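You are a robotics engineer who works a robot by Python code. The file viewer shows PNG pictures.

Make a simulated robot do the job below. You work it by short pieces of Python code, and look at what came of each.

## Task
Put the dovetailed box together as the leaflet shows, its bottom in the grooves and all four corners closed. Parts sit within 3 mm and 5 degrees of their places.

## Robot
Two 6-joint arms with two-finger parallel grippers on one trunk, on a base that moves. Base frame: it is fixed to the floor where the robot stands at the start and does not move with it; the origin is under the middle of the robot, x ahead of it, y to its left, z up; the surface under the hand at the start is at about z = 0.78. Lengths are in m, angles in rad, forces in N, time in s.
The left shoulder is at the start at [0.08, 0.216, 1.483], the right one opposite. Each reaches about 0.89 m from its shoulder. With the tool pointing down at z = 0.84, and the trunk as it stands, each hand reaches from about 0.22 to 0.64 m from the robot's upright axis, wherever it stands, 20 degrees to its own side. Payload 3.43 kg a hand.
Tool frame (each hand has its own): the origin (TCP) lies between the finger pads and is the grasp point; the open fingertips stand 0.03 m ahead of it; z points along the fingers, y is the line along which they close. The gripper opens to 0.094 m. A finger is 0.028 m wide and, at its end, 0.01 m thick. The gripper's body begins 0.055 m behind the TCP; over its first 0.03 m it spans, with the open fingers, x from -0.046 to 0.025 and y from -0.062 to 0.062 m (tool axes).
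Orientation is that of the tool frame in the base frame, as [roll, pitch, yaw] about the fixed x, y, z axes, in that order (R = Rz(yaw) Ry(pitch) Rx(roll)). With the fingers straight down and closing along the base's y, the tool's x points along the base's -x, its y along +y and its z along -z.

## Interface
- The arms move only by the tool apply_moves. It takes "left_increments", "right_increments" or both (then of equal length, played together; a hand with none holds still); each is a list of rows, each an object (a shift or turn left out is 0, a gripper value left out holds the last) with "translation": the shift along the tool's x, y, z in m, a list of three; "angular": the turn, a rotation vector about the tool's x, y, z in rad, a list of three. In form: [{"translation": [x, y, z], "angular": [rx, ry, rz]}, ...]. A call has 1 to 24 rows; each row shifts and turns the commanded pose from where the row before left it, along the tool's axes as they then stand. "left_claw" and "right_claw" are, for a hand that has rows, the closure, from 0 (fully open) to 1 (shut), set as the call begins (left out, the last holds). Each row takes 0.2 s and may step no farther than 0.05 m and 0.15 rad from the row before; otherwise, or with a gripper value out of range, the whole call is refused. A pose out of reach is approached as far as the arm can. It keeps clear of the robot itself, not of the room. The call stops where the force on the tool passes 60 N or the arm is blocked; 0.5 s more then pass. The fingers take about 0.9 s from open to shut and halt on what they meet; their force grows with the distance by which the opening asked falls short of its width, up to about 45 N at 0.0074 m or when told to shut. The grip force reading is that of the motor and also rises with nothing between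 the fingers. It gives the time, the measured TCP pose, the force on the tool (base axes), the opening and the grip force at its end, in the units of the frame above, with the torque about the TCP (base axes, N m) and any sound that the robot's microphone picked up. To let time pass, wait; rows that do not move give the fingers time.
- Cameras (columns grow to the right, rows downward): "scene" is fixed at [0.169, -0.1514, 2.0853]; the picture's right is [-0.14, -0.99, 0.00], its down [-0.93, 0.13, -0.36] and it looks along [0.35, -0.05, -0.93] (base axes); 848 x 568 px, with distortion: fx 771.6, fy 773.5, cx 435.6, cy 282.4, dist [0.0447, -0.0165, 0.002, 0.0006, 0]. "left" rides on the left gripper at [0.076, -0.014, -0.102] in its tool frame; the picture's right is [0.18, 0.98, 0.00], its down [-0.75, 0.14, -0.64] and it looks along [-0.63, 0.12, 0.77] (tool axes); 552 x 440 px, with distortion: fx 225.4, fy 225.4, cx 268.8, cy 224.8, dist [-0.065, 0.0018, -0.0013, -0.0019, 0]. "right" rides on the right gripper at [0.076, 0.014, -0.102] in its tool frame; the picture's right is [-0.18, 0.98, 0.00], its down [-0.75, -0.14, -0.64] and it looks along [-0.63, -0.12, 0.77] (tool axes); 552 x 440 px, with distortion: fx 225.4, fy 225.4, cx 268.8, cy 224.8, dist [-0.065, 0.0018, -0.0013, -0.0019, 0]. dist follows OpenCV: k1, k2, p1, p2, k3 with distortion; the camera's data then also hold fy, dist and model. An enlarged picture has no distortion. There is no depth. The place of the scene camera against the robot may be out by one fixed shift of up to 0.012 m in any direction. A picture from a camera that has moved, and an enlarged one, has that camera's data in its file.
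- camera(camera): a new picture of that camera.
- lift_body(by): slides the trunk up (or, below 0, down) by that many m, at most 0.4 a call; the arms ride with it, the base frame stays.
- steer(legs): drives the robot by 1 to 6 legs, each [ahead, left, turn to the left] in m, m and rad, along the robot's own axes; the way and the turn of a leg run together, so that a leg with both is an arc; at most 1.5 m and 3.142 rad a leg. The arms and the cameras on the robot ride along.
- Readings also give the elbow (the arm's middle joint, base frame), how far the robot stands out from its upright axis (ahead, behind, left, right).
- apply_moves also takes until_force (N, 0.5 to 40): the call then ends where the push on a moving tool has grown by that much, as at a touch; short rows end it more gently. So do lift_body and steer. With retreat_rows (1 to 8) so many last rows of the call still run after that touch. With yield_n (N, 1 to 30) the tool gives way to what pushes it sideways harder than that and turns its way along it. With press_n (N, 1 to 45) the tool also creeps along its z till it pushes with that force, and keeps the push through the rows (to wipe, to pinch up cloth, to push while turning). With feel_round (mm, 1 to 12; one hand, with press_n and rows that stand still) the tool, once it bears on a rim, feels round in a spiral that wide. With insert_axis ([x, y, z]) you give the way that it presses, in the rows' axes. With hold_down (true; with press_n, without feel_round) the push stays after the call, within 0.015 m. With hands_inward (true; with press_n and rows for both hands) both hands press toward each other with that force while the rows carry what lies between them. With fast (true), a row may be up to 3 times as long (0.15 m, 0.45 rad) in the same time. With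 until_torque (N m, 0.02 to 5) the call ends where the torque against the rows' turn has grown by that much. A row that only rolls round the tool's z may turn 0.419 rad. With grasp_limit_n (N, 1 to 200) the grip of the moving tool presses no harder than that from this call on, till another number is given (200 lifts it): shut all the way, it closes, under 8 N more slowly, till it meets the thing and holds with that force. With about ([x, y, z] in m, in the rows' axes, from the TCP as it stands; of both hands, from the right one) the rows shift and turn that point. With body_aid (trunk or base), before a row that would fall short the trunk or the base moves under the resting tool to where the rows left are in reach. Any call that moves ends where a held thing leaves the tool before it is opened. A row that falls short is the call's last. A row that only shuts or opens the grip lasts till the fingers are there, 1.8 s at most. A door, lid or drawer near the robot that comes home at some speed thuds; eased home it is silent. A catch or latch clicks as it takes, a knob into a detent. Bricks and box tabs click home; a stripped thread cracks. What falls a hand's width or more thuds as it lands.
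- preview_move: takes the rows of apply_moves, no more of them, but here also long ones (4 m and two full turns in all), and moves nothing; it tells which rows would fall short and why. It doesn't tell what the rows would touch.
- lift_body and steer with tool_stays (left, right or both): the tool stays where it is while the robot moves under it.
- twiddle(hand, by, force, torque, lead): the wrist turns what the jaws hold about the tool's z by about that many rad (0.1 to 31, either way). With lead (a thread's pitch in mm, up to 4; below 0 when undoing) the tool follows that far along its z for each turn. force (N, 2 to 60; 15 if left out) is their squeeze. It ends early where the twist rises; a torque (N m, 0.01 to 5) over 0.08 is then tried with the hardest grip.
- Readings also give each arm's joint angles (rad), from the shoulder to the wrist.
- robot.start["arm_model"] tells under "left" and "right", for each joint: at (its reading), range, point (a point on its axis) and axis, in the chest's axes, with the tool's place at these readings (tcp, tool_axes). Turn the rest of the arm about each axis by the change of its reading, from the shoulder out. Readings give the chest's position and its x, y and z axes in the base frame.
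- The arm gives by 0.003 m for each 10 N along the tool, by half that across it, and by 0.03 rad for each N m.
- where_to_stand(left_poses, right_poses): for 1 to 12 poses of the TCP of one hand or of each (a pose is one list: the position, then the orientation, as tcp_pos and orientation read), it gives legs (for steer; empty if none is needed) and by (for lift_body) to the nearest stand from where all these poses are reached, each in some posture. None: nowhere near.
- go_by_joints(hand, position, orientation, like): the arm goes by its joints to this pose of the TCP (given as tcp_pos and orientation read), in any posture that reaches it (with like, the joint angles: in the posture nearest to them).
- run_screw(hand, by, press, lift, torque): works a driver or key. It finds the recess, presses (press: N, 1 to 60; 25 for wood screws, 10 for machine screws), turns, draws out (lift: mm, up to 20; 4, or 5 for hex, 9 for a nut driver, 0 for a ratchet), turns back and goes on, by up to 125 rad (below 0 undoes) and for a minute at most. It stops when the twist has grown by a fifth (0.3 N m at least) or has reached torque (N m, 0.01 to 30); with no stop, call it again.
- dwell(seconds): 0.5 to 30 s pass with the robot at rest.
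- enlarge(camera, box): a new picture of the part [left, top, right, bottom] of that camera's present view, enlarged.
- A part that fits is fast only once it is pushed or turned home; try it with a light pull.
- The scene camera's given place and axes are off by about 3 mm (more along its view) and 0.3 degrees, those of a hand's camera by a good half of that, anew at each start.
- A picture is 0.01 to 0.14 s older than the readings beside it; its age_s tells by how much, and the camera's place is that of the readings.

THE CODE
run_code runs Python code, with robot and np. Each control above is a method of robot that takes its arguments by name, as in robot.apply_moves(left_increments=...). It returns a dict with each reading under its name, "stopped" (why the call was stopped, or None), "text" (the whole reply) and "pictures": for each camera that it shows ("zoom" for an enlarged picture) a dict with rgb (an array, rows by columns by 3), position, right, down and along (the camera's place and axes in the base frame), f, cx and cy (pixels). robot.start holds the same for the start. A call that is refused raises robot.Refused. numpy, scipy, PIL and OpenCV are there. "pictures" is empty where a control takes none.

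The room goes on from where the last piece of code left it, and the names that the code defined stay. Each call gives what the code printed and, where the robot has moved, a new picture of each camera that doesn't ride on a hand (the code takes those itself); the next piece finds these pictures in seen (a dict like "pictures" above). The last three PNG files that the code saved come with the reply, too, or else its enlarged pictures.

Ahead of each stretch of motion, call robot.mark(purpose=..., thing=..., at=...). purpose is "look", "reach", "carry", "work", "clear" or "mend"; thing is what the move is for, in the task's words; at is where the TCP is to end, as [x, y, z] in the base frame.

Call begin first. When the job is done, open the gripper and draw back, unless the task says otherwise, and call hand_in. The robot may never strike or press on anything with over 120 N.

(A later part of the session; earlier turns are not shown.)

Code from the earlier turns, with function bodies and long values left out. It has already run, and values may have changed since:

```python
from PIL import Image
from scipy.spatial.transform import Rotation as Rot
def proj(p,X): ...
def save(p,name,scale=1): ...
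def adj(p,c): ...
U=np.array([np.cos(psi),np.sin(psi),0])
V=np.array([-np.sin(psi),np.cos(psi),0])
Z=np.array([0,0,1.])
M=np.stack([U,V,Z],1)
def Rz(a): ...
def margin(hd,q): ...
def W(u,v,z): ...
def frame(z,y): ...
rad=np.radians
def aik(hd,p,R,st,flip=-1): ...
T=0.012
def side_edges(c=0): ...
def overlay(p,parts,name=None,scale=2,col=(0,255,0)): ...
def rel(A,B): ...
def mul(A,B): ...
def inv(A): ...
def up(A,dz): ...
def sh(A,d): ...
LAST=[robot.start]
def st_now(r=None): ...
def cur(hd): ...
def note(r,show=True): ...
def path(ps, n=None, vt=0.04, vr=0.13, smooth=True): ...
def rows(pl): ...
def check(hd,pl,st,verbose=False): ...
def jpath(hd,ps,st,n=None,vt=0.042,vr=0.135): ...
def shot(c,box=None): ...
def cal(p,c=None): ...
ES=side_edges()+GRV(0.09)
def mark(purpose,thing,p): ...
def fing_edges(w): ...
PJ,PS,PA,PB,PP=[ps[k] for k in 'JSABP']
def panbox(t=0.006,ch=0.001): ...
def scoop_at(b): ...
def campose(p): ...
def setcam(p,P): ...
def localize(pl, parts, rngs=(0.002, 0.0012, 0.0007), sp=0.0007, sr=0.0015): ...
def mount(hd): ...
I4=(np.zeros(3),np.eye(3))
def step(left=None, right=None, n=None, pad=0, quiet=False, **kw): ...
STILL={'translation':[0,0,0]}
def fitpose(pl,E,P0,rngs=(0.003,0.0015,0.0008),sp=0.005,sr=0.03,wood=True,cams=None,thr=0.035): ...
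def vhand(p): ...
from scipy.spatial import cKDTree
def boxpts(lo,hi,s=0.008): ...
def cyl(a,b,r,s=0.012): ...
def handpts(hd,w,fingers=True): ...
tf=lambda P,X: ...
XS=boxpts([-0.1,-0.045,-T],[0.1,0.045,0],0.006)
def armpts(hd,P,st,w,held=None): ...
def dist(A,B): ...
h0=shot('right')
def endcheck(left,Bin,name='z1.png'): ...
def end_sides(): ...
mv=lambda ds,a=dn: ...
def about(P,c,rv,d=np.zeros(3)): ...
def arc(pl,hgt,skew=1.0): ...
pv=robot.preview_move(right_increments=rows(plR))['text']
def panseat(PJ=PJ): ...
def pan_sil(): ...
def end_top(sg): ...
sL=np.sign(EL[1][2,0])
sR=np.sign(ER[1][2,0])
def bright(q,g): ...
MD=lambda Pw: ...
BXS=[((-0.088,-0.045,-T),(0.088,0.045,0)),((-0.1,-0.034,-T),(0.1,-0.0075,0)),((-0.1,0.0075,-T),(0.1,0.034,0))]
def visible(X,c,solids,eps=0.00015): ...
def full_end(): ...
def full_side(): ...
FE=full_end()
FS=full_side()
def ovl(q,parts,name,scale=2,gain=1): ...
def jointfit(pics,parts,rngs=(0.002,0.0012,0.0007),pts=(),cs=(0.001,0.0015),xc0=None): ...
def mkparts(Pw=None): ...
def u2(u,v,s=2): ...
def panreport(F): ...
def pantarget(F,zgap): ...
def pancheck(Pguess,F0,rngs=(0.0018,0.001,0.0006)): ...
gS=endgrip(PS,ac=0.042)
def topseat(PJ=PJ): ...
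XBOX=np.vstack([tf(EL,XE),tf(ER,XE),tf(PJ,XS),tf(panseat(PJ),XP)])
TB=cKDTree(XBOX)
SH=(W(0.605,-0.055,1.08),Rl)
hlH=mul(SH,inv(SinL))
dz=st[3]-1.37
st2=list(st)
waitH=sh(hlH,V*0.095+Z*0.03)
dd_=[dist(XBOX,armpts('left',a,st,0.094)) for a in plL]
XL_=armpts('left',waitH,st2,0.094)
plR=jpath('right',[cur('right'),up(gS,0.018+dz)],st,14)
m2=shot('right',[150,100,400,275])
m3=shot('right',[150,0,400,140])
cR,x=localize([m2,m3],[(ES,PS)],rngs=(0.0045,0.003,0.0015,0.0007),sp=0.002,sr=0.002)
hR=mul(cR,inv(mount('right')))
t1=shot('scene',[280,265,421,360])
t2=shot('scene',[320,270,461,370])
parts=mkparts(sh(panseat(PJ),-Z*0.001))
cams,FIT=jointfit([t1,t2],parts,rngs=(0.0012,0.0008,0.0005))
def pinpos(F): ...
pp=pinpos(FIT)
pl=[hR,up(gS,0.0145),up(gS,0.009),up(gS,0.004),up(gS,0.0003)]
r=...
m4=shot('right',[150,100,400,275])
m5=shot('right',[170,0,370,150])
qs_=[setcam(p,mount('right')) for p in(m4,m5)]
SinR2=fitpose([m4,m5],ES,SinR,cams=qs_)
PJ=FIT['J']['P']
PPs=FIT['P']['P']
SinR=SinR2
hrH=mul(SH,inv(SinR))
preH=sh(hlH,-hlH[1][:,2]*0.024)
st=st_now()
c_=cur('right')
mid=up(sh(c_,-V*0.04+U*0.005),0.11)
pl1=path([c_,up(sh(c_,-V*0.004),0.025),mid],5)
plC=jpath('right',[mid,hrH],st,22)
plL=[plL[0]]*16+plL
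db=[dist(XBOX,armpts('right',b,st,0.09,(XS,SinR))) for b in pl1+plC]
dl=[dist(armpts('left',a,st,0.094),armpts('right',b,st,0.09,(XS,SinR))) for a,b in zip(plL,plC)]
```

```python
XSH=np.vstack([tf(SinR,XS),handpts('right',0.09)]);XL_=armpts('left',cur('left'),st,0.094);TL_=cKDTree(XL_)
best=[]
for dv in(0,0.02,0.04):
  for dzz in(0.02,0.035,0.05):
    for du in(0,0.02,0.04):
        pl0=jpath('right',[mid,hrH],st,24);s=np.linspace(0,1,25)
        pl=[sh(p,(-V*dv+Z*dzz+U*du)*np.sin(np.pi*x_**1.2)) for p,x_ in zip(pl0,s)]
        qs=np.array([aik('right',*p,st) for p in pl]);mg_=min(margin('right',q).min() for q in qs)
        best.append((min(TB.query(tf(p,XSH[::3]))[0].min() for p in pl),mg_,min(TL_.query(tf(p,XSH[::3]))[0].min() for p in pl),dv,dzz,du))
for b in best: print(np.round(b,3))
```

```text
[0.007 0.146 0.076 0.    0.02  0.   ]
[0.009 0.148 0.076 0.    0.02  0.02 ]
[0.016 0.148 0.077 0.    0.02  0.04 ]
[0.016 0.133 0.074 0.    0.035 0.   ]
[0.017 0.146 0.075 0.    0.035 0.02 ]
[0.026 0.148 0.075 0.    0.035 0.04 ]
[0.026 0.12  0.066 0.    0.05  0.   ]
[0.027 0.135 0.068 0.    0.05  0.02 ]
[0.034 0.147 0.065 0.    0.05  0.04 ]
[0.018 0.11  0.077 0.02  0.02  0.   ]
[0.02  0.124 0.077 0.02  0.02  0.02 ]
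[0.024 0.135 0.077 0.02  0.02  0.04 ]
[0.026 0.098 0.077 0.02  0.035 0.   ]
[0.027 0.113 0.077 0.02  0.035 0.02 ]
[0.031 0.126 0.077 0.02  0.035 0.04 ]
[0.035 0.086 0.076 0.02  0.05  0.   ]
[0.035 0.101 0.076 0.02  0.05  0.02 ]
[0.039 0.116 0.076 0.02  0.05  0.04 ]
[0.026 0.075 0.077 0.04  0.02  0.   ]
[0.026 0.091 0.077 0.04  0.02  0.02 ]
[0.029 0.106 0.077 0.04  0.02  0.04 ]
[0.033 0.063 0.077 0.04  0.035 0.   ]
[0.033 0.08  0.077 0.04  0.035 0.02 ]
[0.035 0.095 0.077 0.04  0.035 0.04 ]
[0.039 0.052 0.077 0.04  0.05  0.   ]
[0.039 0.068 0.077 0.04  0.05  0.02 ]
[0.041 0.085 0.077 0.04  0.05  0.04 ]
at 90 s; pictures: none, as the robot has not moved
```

```python
def swing(p0):
    pl0=jpath('right',[p0,hrH],st,24);s=np.linspace(0,1,25)
    return [sh(p,(-V*0.02+Z*0.05+U*0.04)*np.sin(np.pi*x_**1.2)) for p,x_ in zip(pl0,s)]
plC=swing(mid);plL=path([cur('left'),preH],5);plL=[plL[0]]*19+plL
dl=[dist(armpts('left',a,st,0.094),armpts('right',b,st,0.09,(XS,SinR))) for a,b in zip(plL,plC)];print(np.round(dl,3))
assert min(dl)>0.008
mark('carry','last side board',hrH[0])
r=note(robot.apply_moves(right_increments=rows(pl1)),False)
plC=swing(cur('right'))
pv=robot.preview_move(left_increments=rows(plL),right_increments=rows(plC))['text'];print(pv)
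if 'every row' in pv:
    r=note(robot.apply_moves(left_increments=rows(plL),right_increments=rows(plC)))
save(shot('left'),'z1.png',2);save(shot('right'),'z2.png',2)
```

```text
[0.21  0.205 0.195 0.182 0.166 0.149 0.134 0.121 0.11  0.1   0.093 0.088 0.083 0.08  0.078 0.079 0.081 0.084 0.087 0.085 0.076 0.058 0.04  0.02  0.01 ]
every row is in reach
t 96.5 stopped None chest z 1.371
  left uvz [ 0.6019 -0.0147  1.1147] F [-0.6 -0.6  0.3] M [ 0.02 -0.02  0.03] w 0.0937 g 0.1 q [-0.54  0.91  0.    1.    0.9  -1.82 -1.34]
  right uvz [ 0.607  -0.1056  1.1135] F [-0.4 -0.5 -1.7] M [-0.06 -0.01  0.  ] w 0.0891 g 44.6 q [ 0.73  0.19  0.    2.    1.4  -1.86 -1.  ]
   left joints allow a turn about the tool's z of [1.571, -4.189]
   right joints allow a turn about the tool's z of [4.014, -1.92]
at 96 s; pictures: scene, z1.png, z2.png
```

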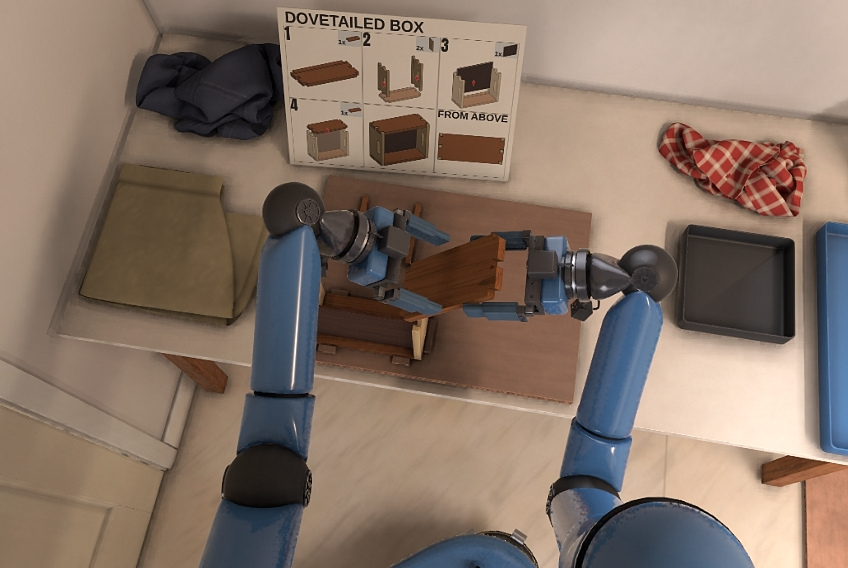

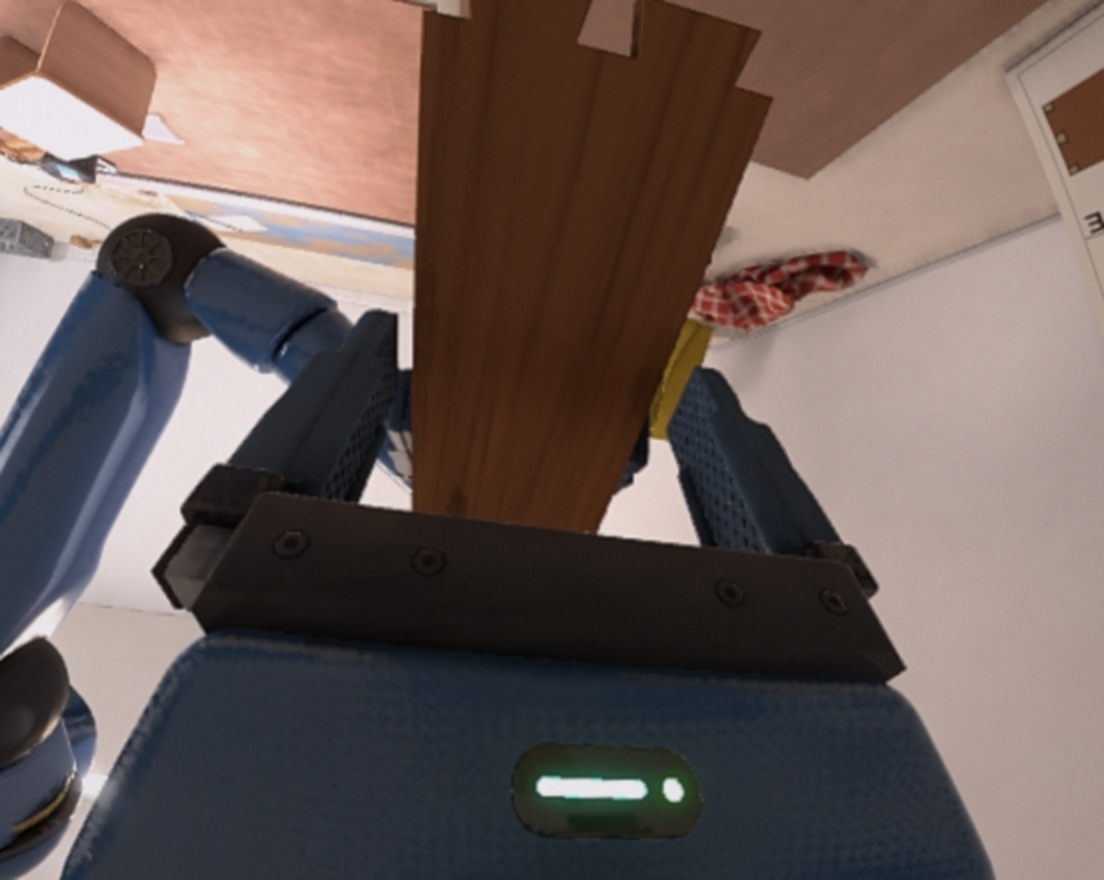

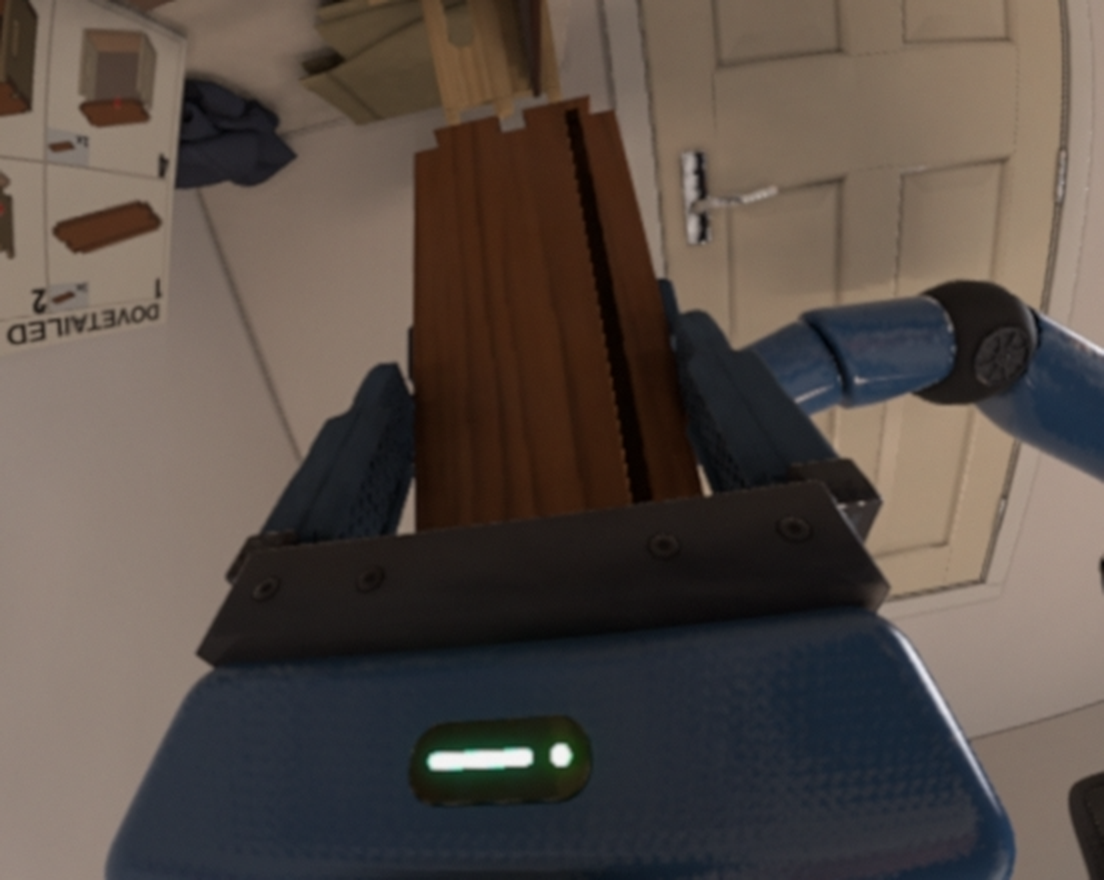

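```python
EO=side_edges(-T)
def sideinleft(guess,name='z1.png',rngs=(0.004,0.002,0.001,0.0006)):
    a=shot('left',[200,0,400,140]);b=shot('left',[170,110,370,275]);qs=[setcam(p,mount('left')) for p in(a,b)]
    P=fitpose([a,b],EO,guess,cams=qs,rngs=rngs,wood=False,sp=0.003,sr=0.015)
    print(P[0],Rot.from_matrix(P[1]).as_rotvec())
    Image.fromarray(np.hstack([overlay(bright(q,1.7),[(EO,P),(fing_edges(LAST[0]['left_width']),I4)],scale=1.4) for q in qs])).save(name)
    return P
g0=rel(vhand(shot('left')),mul(vhand(shot('right')),SinR));print(g0[0],Rot.from_matrix(g0[1]).as_rotvec())
SL=sideinleft(g0)
```

```text
[ 0.0009 -0.0012  0.0518] [-0.0016  0.0026 -0.0026]
  fitpose [-1.  -0.4  2.   3.3 -4.5  1.3] 253 0.21
[-0.0002 -0.0012  0.0538] [ 0.0002 -0.0027 -0.0014]
at 96 s; pictures: z1.png
```

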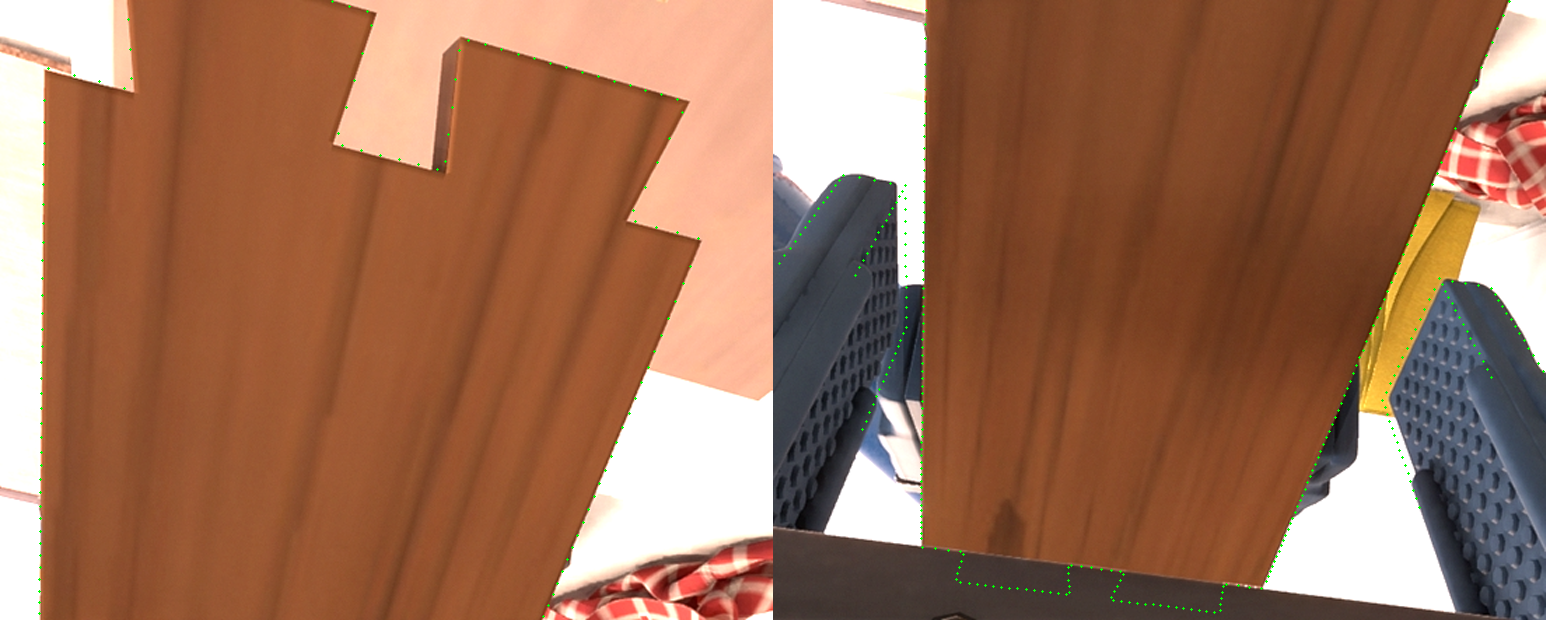

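```python
SinL=(np.array([-0.011,0,0.028]),np.eye(3));d_=mul(SL,inv(SinL));print(d_[0])
pl=[I4,(d_[0]*[0.6,0.8,0]+[0,0,0.003],d_[1]),(d_[0]*[1,1,0]+[0,0,0.008],d_[1]),(d_[0]*[1,1,0]+[0,0,0.014],d_[1]),(d_[0]*[1,1,0]+[0,0,0.021],d_[1]),d_]
mark('reach','last side board',mul(cur('left'),d_)[0])
r=note(robot.apply_moves(left_increments=rows(pl),until_force=4))
SL=sideinleft(SinL)
save(shot('scene',[370,215,530,330]),'z2.png',1.5)
```

```text
[ 0.0109 -0.0012  0.0258]
t 98.1 stopped None chest z 1.371
  left uvz [ 0.6016 -0.0282  1.0905] F [0.3 0.3 1. ] M [ 0.   -0.04  0.02] w 0.0939 g 0.1 q [-0.56  0.88  0.    0.98  0.88 -1.77 -1.36]
  right uvz [ 0.6074 -0.1058  1.1134] F [-0.6 -0.1 -1.7] M [-0.08  0.04 -0.01] w 0.0891 g 45.2 q [ 0.73  0.19  0.    2.    1.4  -1.86 -1.  ]
   left joints allow a turn about the tool's z of [1.571, -4.363]
  fitpose [ 0.6  1.8  0.   4.6 -2.6 -2.5] 207 0.21
[-0.0099  0.0015  0.028 ] [ 0.0037 -0.0039 -0.0025]
at 98 s; pictures: scene, z1.png, z2.png
```

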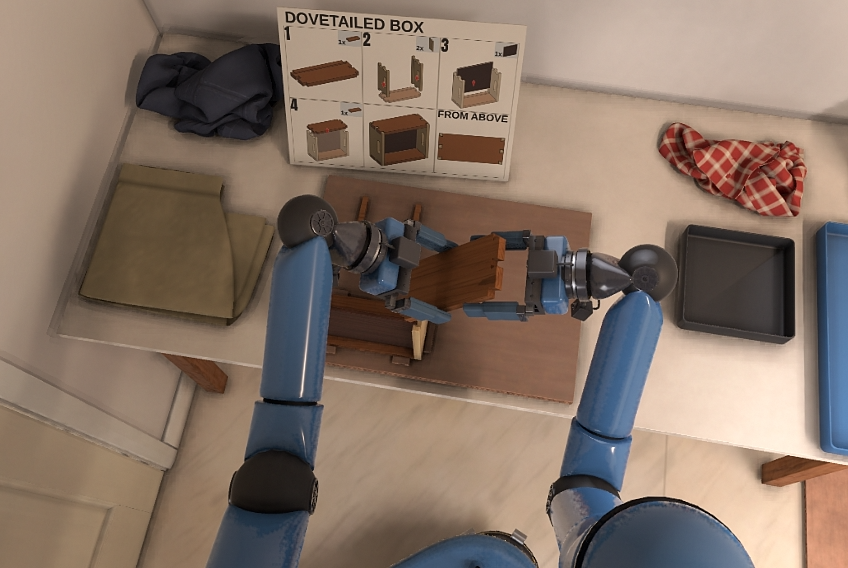

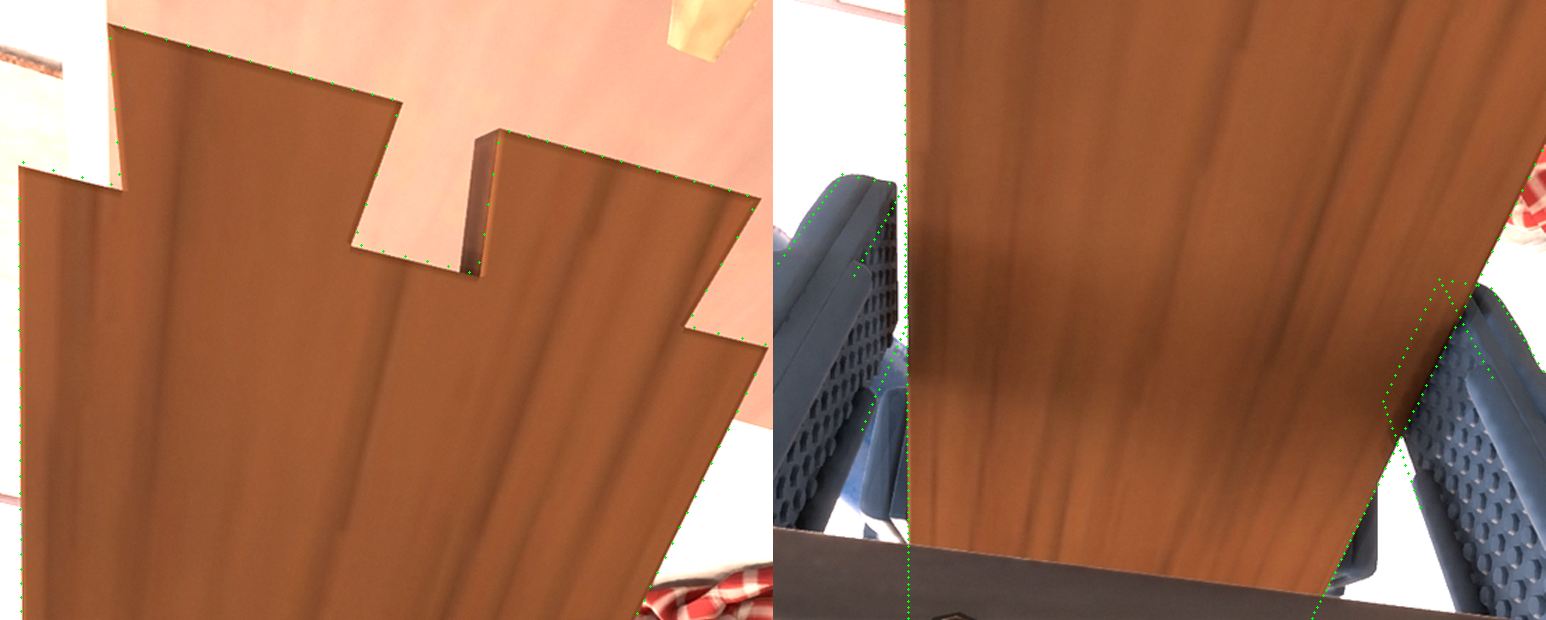

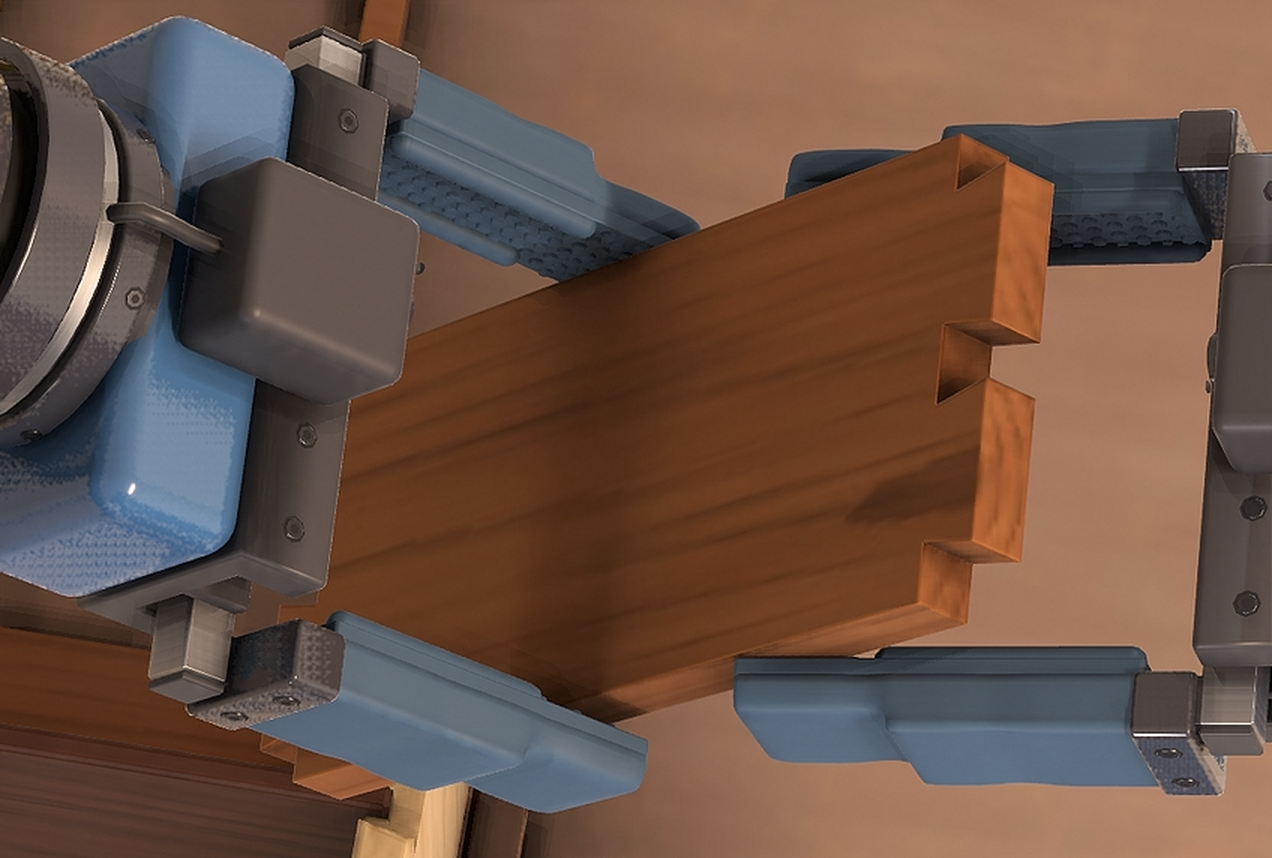

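```python
r=note(robot.apply_moves(left_increments=[{'translation':[0,0.0008,0]}]+[STILL]*4,left_claw=1))
assert 0.086<r['left_width']<0.092 and r['left_grasp_force']>35
mark('clear','last side board',sh(cur('right'),-cur('right')[1][:,2]*0.045)[0])
r=note(robot.apply_moves(right_increments=[STILL],right_claw=0))
SL=sideinleft(SinL,rngs=(0.002,0.001,0.0006))
st=st_now();c_=cur('right');back=sh(c_,-c_[1][:,2]*0.045)
pp=pinpos(FIT);Vt=(pp['L']-pp['R']).mean(0);Vt[2]=0;Vt/=np.linalg.norm(Vt);TOP=((pp['L'][1]+pp['R'][1])/2-Z*0.012,np.stack([Vt,np.cross(Vt,Z),-Z],1));print(TOP[0]@M)
tT=mul(TOP,inv(SL))
a=rad(8);rest=(W(0.66,-0.23,1.02),Rz(rad(0))@frame(V*np.cos(a)-Z*np.sin(a),-U))
plR=path([c_,back],4)+jpath('right',[back,rest],st,12)[1:];check('right',plR,st)
pl0=jpath('left',[cur('left'),up(tT,0.024)],st,12);plL=[pl0[0]]*4+arc(pl0,0.02);check('left',plL,st);check('left',[up(tT,0.024),tT],st)
for a_,b in zip(plL,plR):
    A_=armpts('left',a_,st,0.09,(XS,SL));B_=armpts('right',b,st,0.094);print('LR %.3f Lbox %.3f Rbox %.3f'%(dist(A_,B_),dist(XBOX,A_),dist(XBOX,B_)),a_[0]@M)
print(proj(setcam(h0,mul(rest,mount('right'))),[W(.605,-0.012,.95),W(.56,-0.012,.95),W(.65,-0.012,.95),W(.65,0.18,.95)]))
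```

```text
t 99.7 stopped None chest z 1.371
  left uvz [ 0.6021 -0.0277  1.0901] F [ 2.7 -0.5  0.3] M [-0.1  -0.02  0.02] w 0.0892 g 44.9 q [-0.56  0.88  0.    0.98  0.89 -1.77 -1.36]
  right uvz [ 0.6071 -0.1054  1.1136] F [-1.3  0.  -2.5] M [-0.14  0.03  0.11] w 0.0891 g 44.8 q [ 0.73  0.19  0.    2.    1.4  -1.86 -1.  ]
   left_mean force [2.12, -0.42, 0.41]
   right_mean force [-1.99, 0.34, -1.95]
   left joints allow a turn about the tool's z of [1.571, -4.363]
t 100.9 stopped None chest z 1.371
  left uvz [ 0.602  -0.0279  1.0896] F [-0.1  0.2 -1.4] M [ 0.05  0.01 -0.01] w 0.0892 g 44.9 q [-0.56  0.88  0.    0.97  0.88 -1.77 -1.36]
  right uvz [ 0.606  -0.1059  1.1139] F [ 0.4 -1.1 -0.1] M [-0.01  0.03 -0.02] w 0.0941 g 0.0 q [ 0.73  0.19  0.    2.    1.4  -1.86 -1.01]
   left_mean force [0.65, 0.05, 0.29]
   right_mean force [-0.89, -0.09, -0.33]
   right joints allow a turn about the tool's z of [4.014, -1.92]
  fitpose [ 1.1 -0.  -0.3  4.2 -2.7 -1.6] 185 0.23
[-0.01   -0.0004  0.0277] [ 0.0033 -0.0038 -0.0016]
[0.6057 0.0874 0.9454]
right n 16 min margins [0.86 1.35 0.57 1.38 0.05 1.54] maxstep 0.05 end [ 1.01  0.3   1.43  1.48 -1.96 -1.46]
left n 16 min margins [1.25 1.25 0.8  1.98 0.2  1.4 ] maxstep 0.08 end [-0.61  0.92  0.84 -0.   -1.75 -1.6 ]
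left n 1 min margins [1.25 1.25 0.73 2.86 0.33 1.4 ] maxstep 0.07 end [-0.61  0.91  0.77 -0.   -1.68 -1.6 ]
LR 0.002 Lbox 0.046 Rbox 0.150 [ 0.602  -0.0279  1.0896]
LR 0.002 Lbox 0.046 Rbox 0.155 [ 0.602  -0.0279  1.0896]
LR 0.002 Lbox 0.046 Rbox 0.166 [ 0.602  -0.0279  1.0896]
LR 0.009 Lbox 0.046 Rbox 0.178 [ 0.602  -0.0279  1.0896]
LR 0.012 Lbox 0.046 Rbox 0.184 [ 0.602  -0.0279  1.0896]
LR 0.016 Lbox 0.048 Rbox 0.182 [ 0.6032 -0.0239  1.0878]
LR 0.018 Lbox 0.048 Rbox 0.180 [ 0.6052 -0.0152  1.0793]
LR 0.025 Lbox 0.043 Rbox 0.179 [ 0.6067 -0.0057  1.0711]
LR 0.039 Lbox 0.039 Rbox 0.179 [0.6078 0.0047 1.0629]
LR 0.055 Lbox 0.036 Rbox 0.180 [0.6086 0.0157 1.0546]
LR 0.074 Lbox 0.033 Rbox 0.181 [0.6089 0.0273 1.0461]
LR 0.094 Lbox 0.030 Rbox 0.182 [0.6089 0.0394 1.0374]
LR 0.115 Lbox 0.027 Rbox 0.183 [0.6087 0.0518 1.0285]
LR 0.136 Lbox 0.025 Rbox 0.186 [0.6082 0.0646 1.0198]
LR 0.158 Lbox 0.019 Rbox 0.189 [0.6074 0.0776 1.0113]
LR 0.179 Lbox 0.015 Rbox 0.193 [0.6065 0.0907 1.0034]
LR 0.191 Lbox 0.012 Rbox 0.195 [0.606  0.0973 0.9971]
[[307.1353  73.7826]
 [343.5062  67.0474]
 [271.4486  80.9213]
 [272.9986  83.4997]]
at 101 s; pictures: scene, z1.png
```

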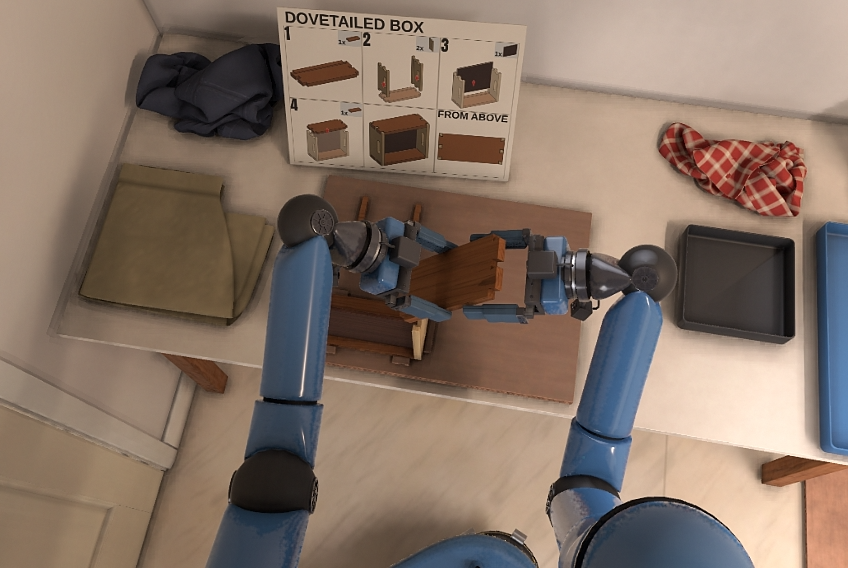

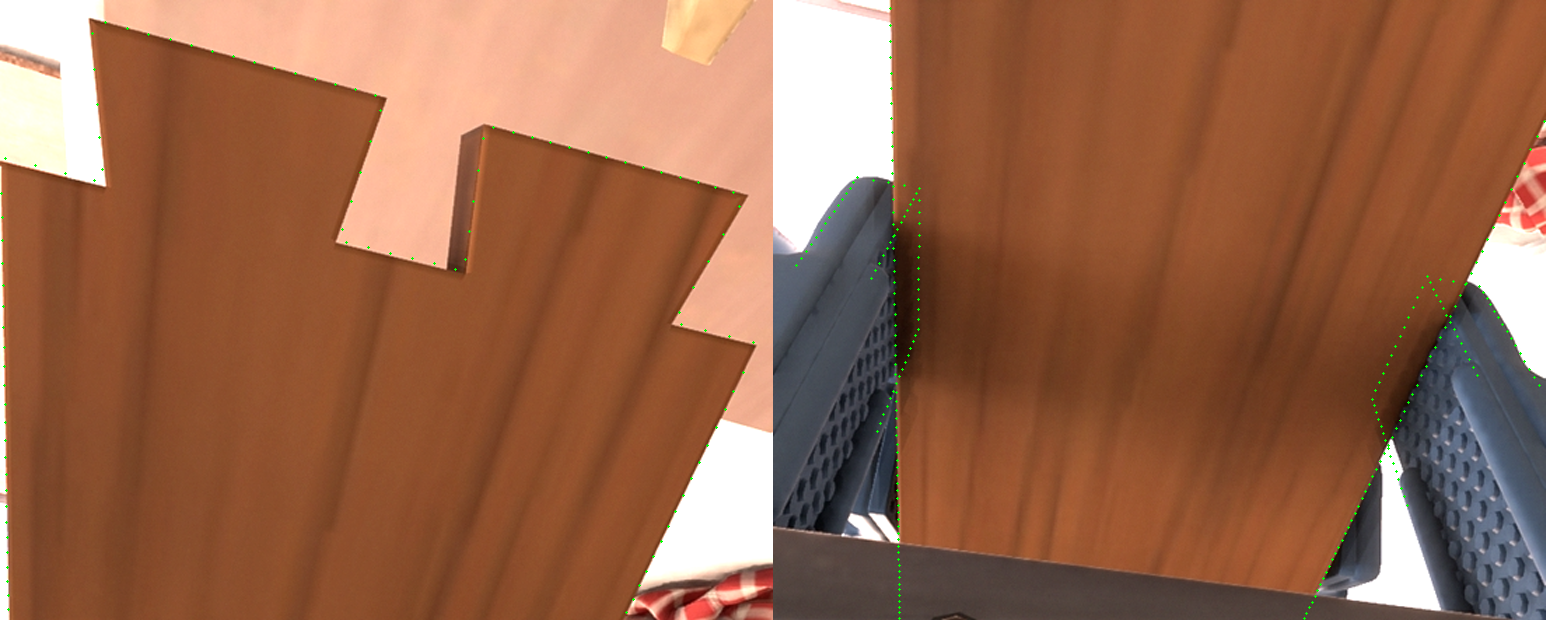

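```python
back=sh(c_,-c_[1][:,2]*0.055);rest=(W(0.69,-0.215,1.025),frame(V*np.cos(a)-Z*np.sin(a),-U))
plR=path([c_,back],4)+jpath('right',[back,rest],st,8)[1:];plR+=[plR[-1]]*5;check('right',plR,st)
pl0=jpath('left',[cur('left'),up(tT,0.024)],st,12);plL=[pl0[0]]*5+arc(pl0,0.02);check('left',plL,st)
dl=[dist(armpts('left',a_,st,0.09,(XS,SL)),armpts('right',b,st,0.094)) for a_,b in zip(plL,plR)];print(np.round(dl,3))
assert min(dl[5:])>0.015
mark('carry','last side board',plL[-1][0])
r=note(robot.apply_moves(left_increments=rows(plL),right_increments=rows(plR)))
def topcheck(guess,xc0=None,rngs=(0.002,0.0012,0.0006),pts=()):
    a=shot('left',[190,0,410,150]);b=shot('scene',[350,268,491,363]);c=shot('right',[240,20,400,150]);d=shot('left',[170,110,370,275])
    parts=mkparts(PPs)
    for k in parts: parts[k]['sig']=list(np.array([2e-4,3e-4,1e-4,2e-3,5e-4,2e-3]))
    parts['S']=dict(E=FS,bx=BXS,P=guess,sig=[2e-3,2e-3,2e-3,0.008,0.008,0.008])
    cams,F=jointfit([a,b,c,d],parts,rngs=rngs,cs=(0.0015,0.002),xc0=xc0,pts=pts)
    ovl(cams[0],F,'z1.png',2,1.4);ovl(cams[1],F,'z2.png',1.5);ovl(cams[2],F,'z3.png',2,1.4)
    pp=pinpos(F);S=F['S']['P']
    for n,sg in(('L',1),('R',-1)): print('  socket - pin',n,np.round(1000*(np.array([tf(S,np.array([sg*0.088,b_,0])) for b_ in(-0.04,0,0.04)])-pp[n])@M,1).tolist())
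    return cams,F
hL=vhand(shot('left'));print((mul(hL,SL)[0]-TOP[0])@M)
cams,F=topcheck(mul(hL,SL),rngs=(0.003,0.002,0.0012,0.0006))
```

```text
right n 17 min margins [0.91 1.35 0.57 1.38 0.04 1.53] maxstep 0.1 end [ 0.96  0.37  1.35  1.47 -1.91 -1.47]
left n 17 min margins [1.25 1.25 0.8  1.98 0.2  1.4 ] maxstep 0.08 end [-0.61  0.92  0.84 -0.   -1.75 -1.6 ]
[0.002 0.002 0.003 0.013 0.017 0.025 0.037 0.044 0.053 0.066 0.082 0.099 0.112 0.123 0.137 0.152 0.168 0.176]
t 104.7 stopped None chest z 1.371
  left uvz [0.6064 0.098  0.9972] F [ 0.5 -0.2  0.2] M [ 0.05  0.01 -0.03] w 0.0892 g 45.0 q [-0.61  0.92  0.    0.84 -0.   -1.75 -1.6 ]
  right uvz [ 0.6907 -0.2154  1.0252] F [-0.2  0.9  0.9] M [ 0.02 -0.02 -0.01] w 0.0941 g 0.0 q [ 0.96  0.36  0.    1.35  1.47 -1.91 -1.46]
   left joints allow a turn about the tool's z of [1.396, -4.538]
   right joints allow a turn about the tool's z of [4.363, -1.396]
[ 0.0023 -0.0022  0.0218]
 n 2325 rms 0.34 {'left': array([-0.1,  1. , -0.2,  0.7,  0. ,  0.3]), 'scene': array([-0.,  0., -0.,  0.,  0.,  0.]), 'right': array([ 0.1,  0.8, -1.1, -0.4, -1.5,  0.6])}
   J [ 0.1  0.   0.   0.3  0.  -1.2]
   L [ 0.1 -0.3 -0.   1.6  0.1  1.1]
   R [-0.  -0.  -0.  -0.3 -0.1  0.4]
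   P [-0.  -0.   0.1 -0.6 -0.   0.2]
   S [-0.3  1.  -0.1  3.8 13.7  1.4]
  socket - pin L [[2.1, -0.4, 10.7], [2.1, -0.4, 10.2], [2.1, -0.3, 9.7]]
  socket - pin R [[1.7, -1.3, 9.8], [1.7, -1.5, 9.3], [1.7, -1.6, 8.7]]
at 105 s; pictures: scene, z1.png, z2.png, z3.png
```

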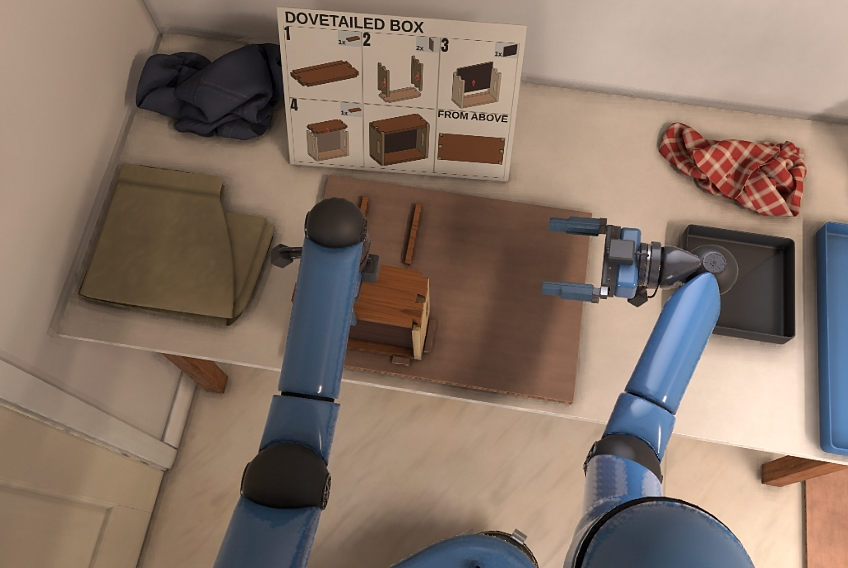

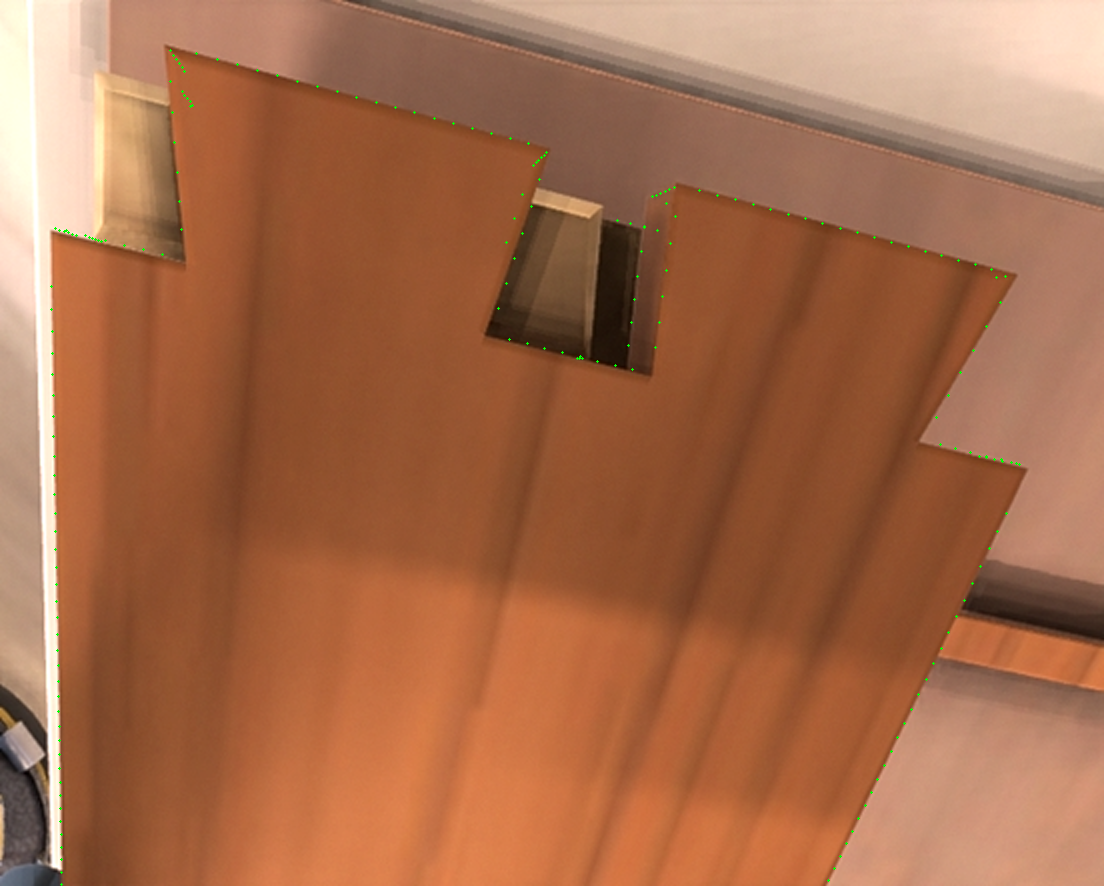

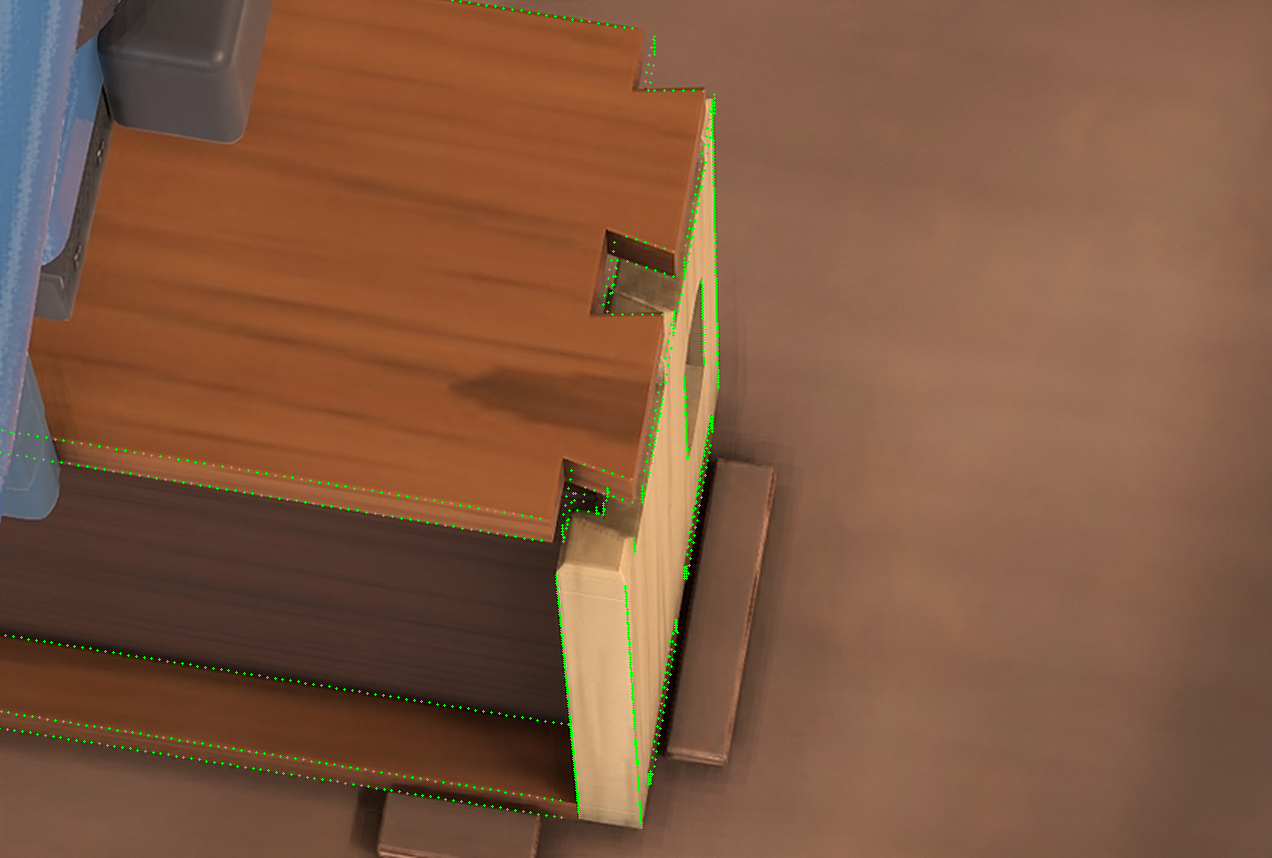

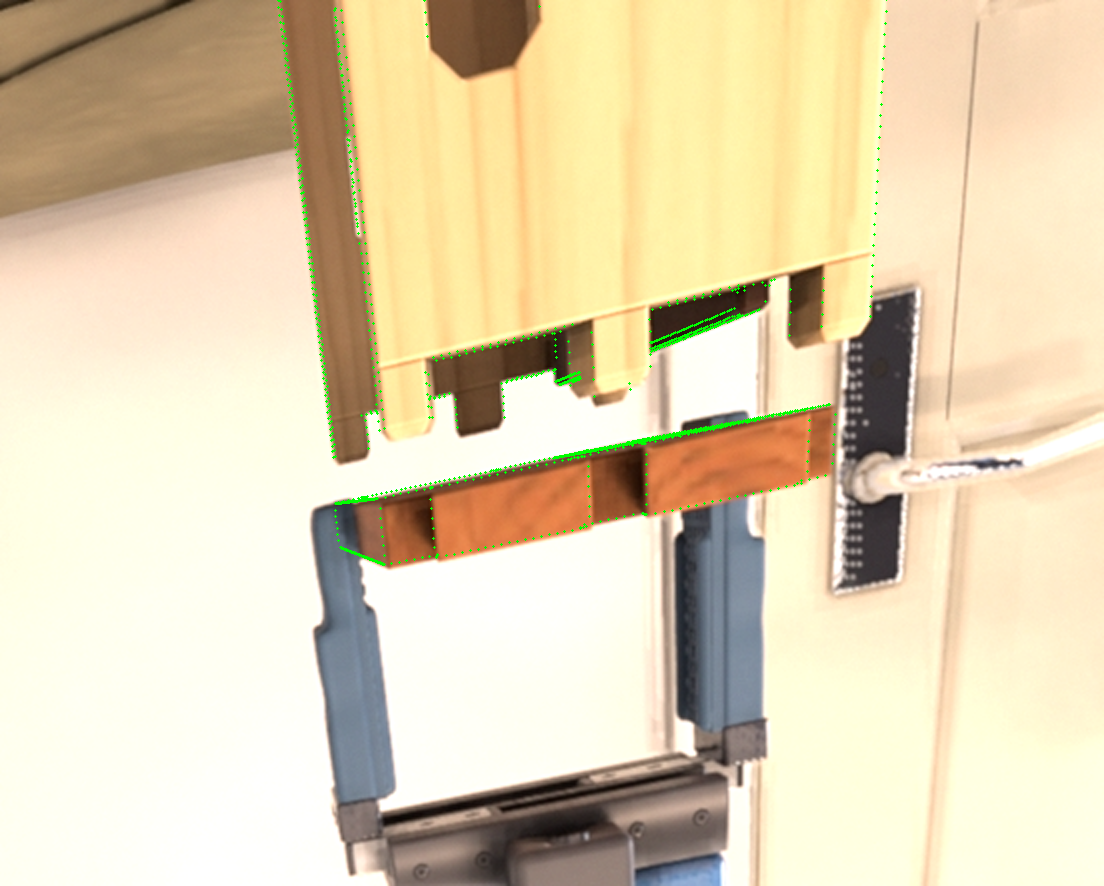

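```python
pts=[(1,'S',(-0.088,0.045,-T),u2(643,31,1.5)),(1,'S',(-0.088,0.034,-T),u2(633,90,1.5)),(1,'S',(-0.088,0.0075,-T),u2(607,230,1.5)),(1,'S',(-0.088,-0.0075,-T),u2(590,316,1.5)),(1,'S',(-0.088,-0.034,-T),u2(564,459,1.5)),
     (0,'L',(sL*0.079,-0.045,-T),u2(95,71)),(0,'L',(sL*0.079,0.0053,-T),u2(602,204)),(0,'S',(0.1,-0.036,-T),u2(165,45)),(0,'S',(0.1,0.036,-T),u2(1016,274)),(0,'S',(0.088,-0.0075,-T),u2(484,336))]
FE=FE+[((sg*0.079,b0,-T),(sg*0.079,b1,-T)) for sg in(1,-1) for b0,b1 in((-0.0445,-0.037),(-0.005,0.005),(0.037,0.0445))]
cams,F=topcheck(F['S']['P'],rngs=(0.0007,0.0005),pts=pts)
```

```text
n 2397 rms 0.35 {'left': array([0.3, 2.5, 0. , 1.2, 1.3, 0.9]), 'scene': array([-0., -0., -0., -0.,  0., -0.]), 'right': array([ 0.2, -0.1, -1.1, -0.2, -1.9,  0.9])}
   J [ 0.1 -0.   0.   0.4  0.  -1. ]
   L [ 0.2  0.4 -0.  -2.5  0.1  1.6]
   R [-0.1 -0.  -0.  -0.4 -0.   0.4]
   P [-0.  -0.   0.1 -0.8 -0.   0.3]
   S [-0.2  1.6  0.2  0.6 -0.6  1.3]
  socket - pin L [[1.7, -0.1, 10.9], [1.7, 0.0, 10.5], [1.7, 0.1, 10.0]]
  socket - pin R [[1.7, 0.3, 9.9], [1.6, 0.2, 9.4], [1.6, 0.1, 8.9]]
at 105 s; pictures: z1.png, z2.png, z3.png
```

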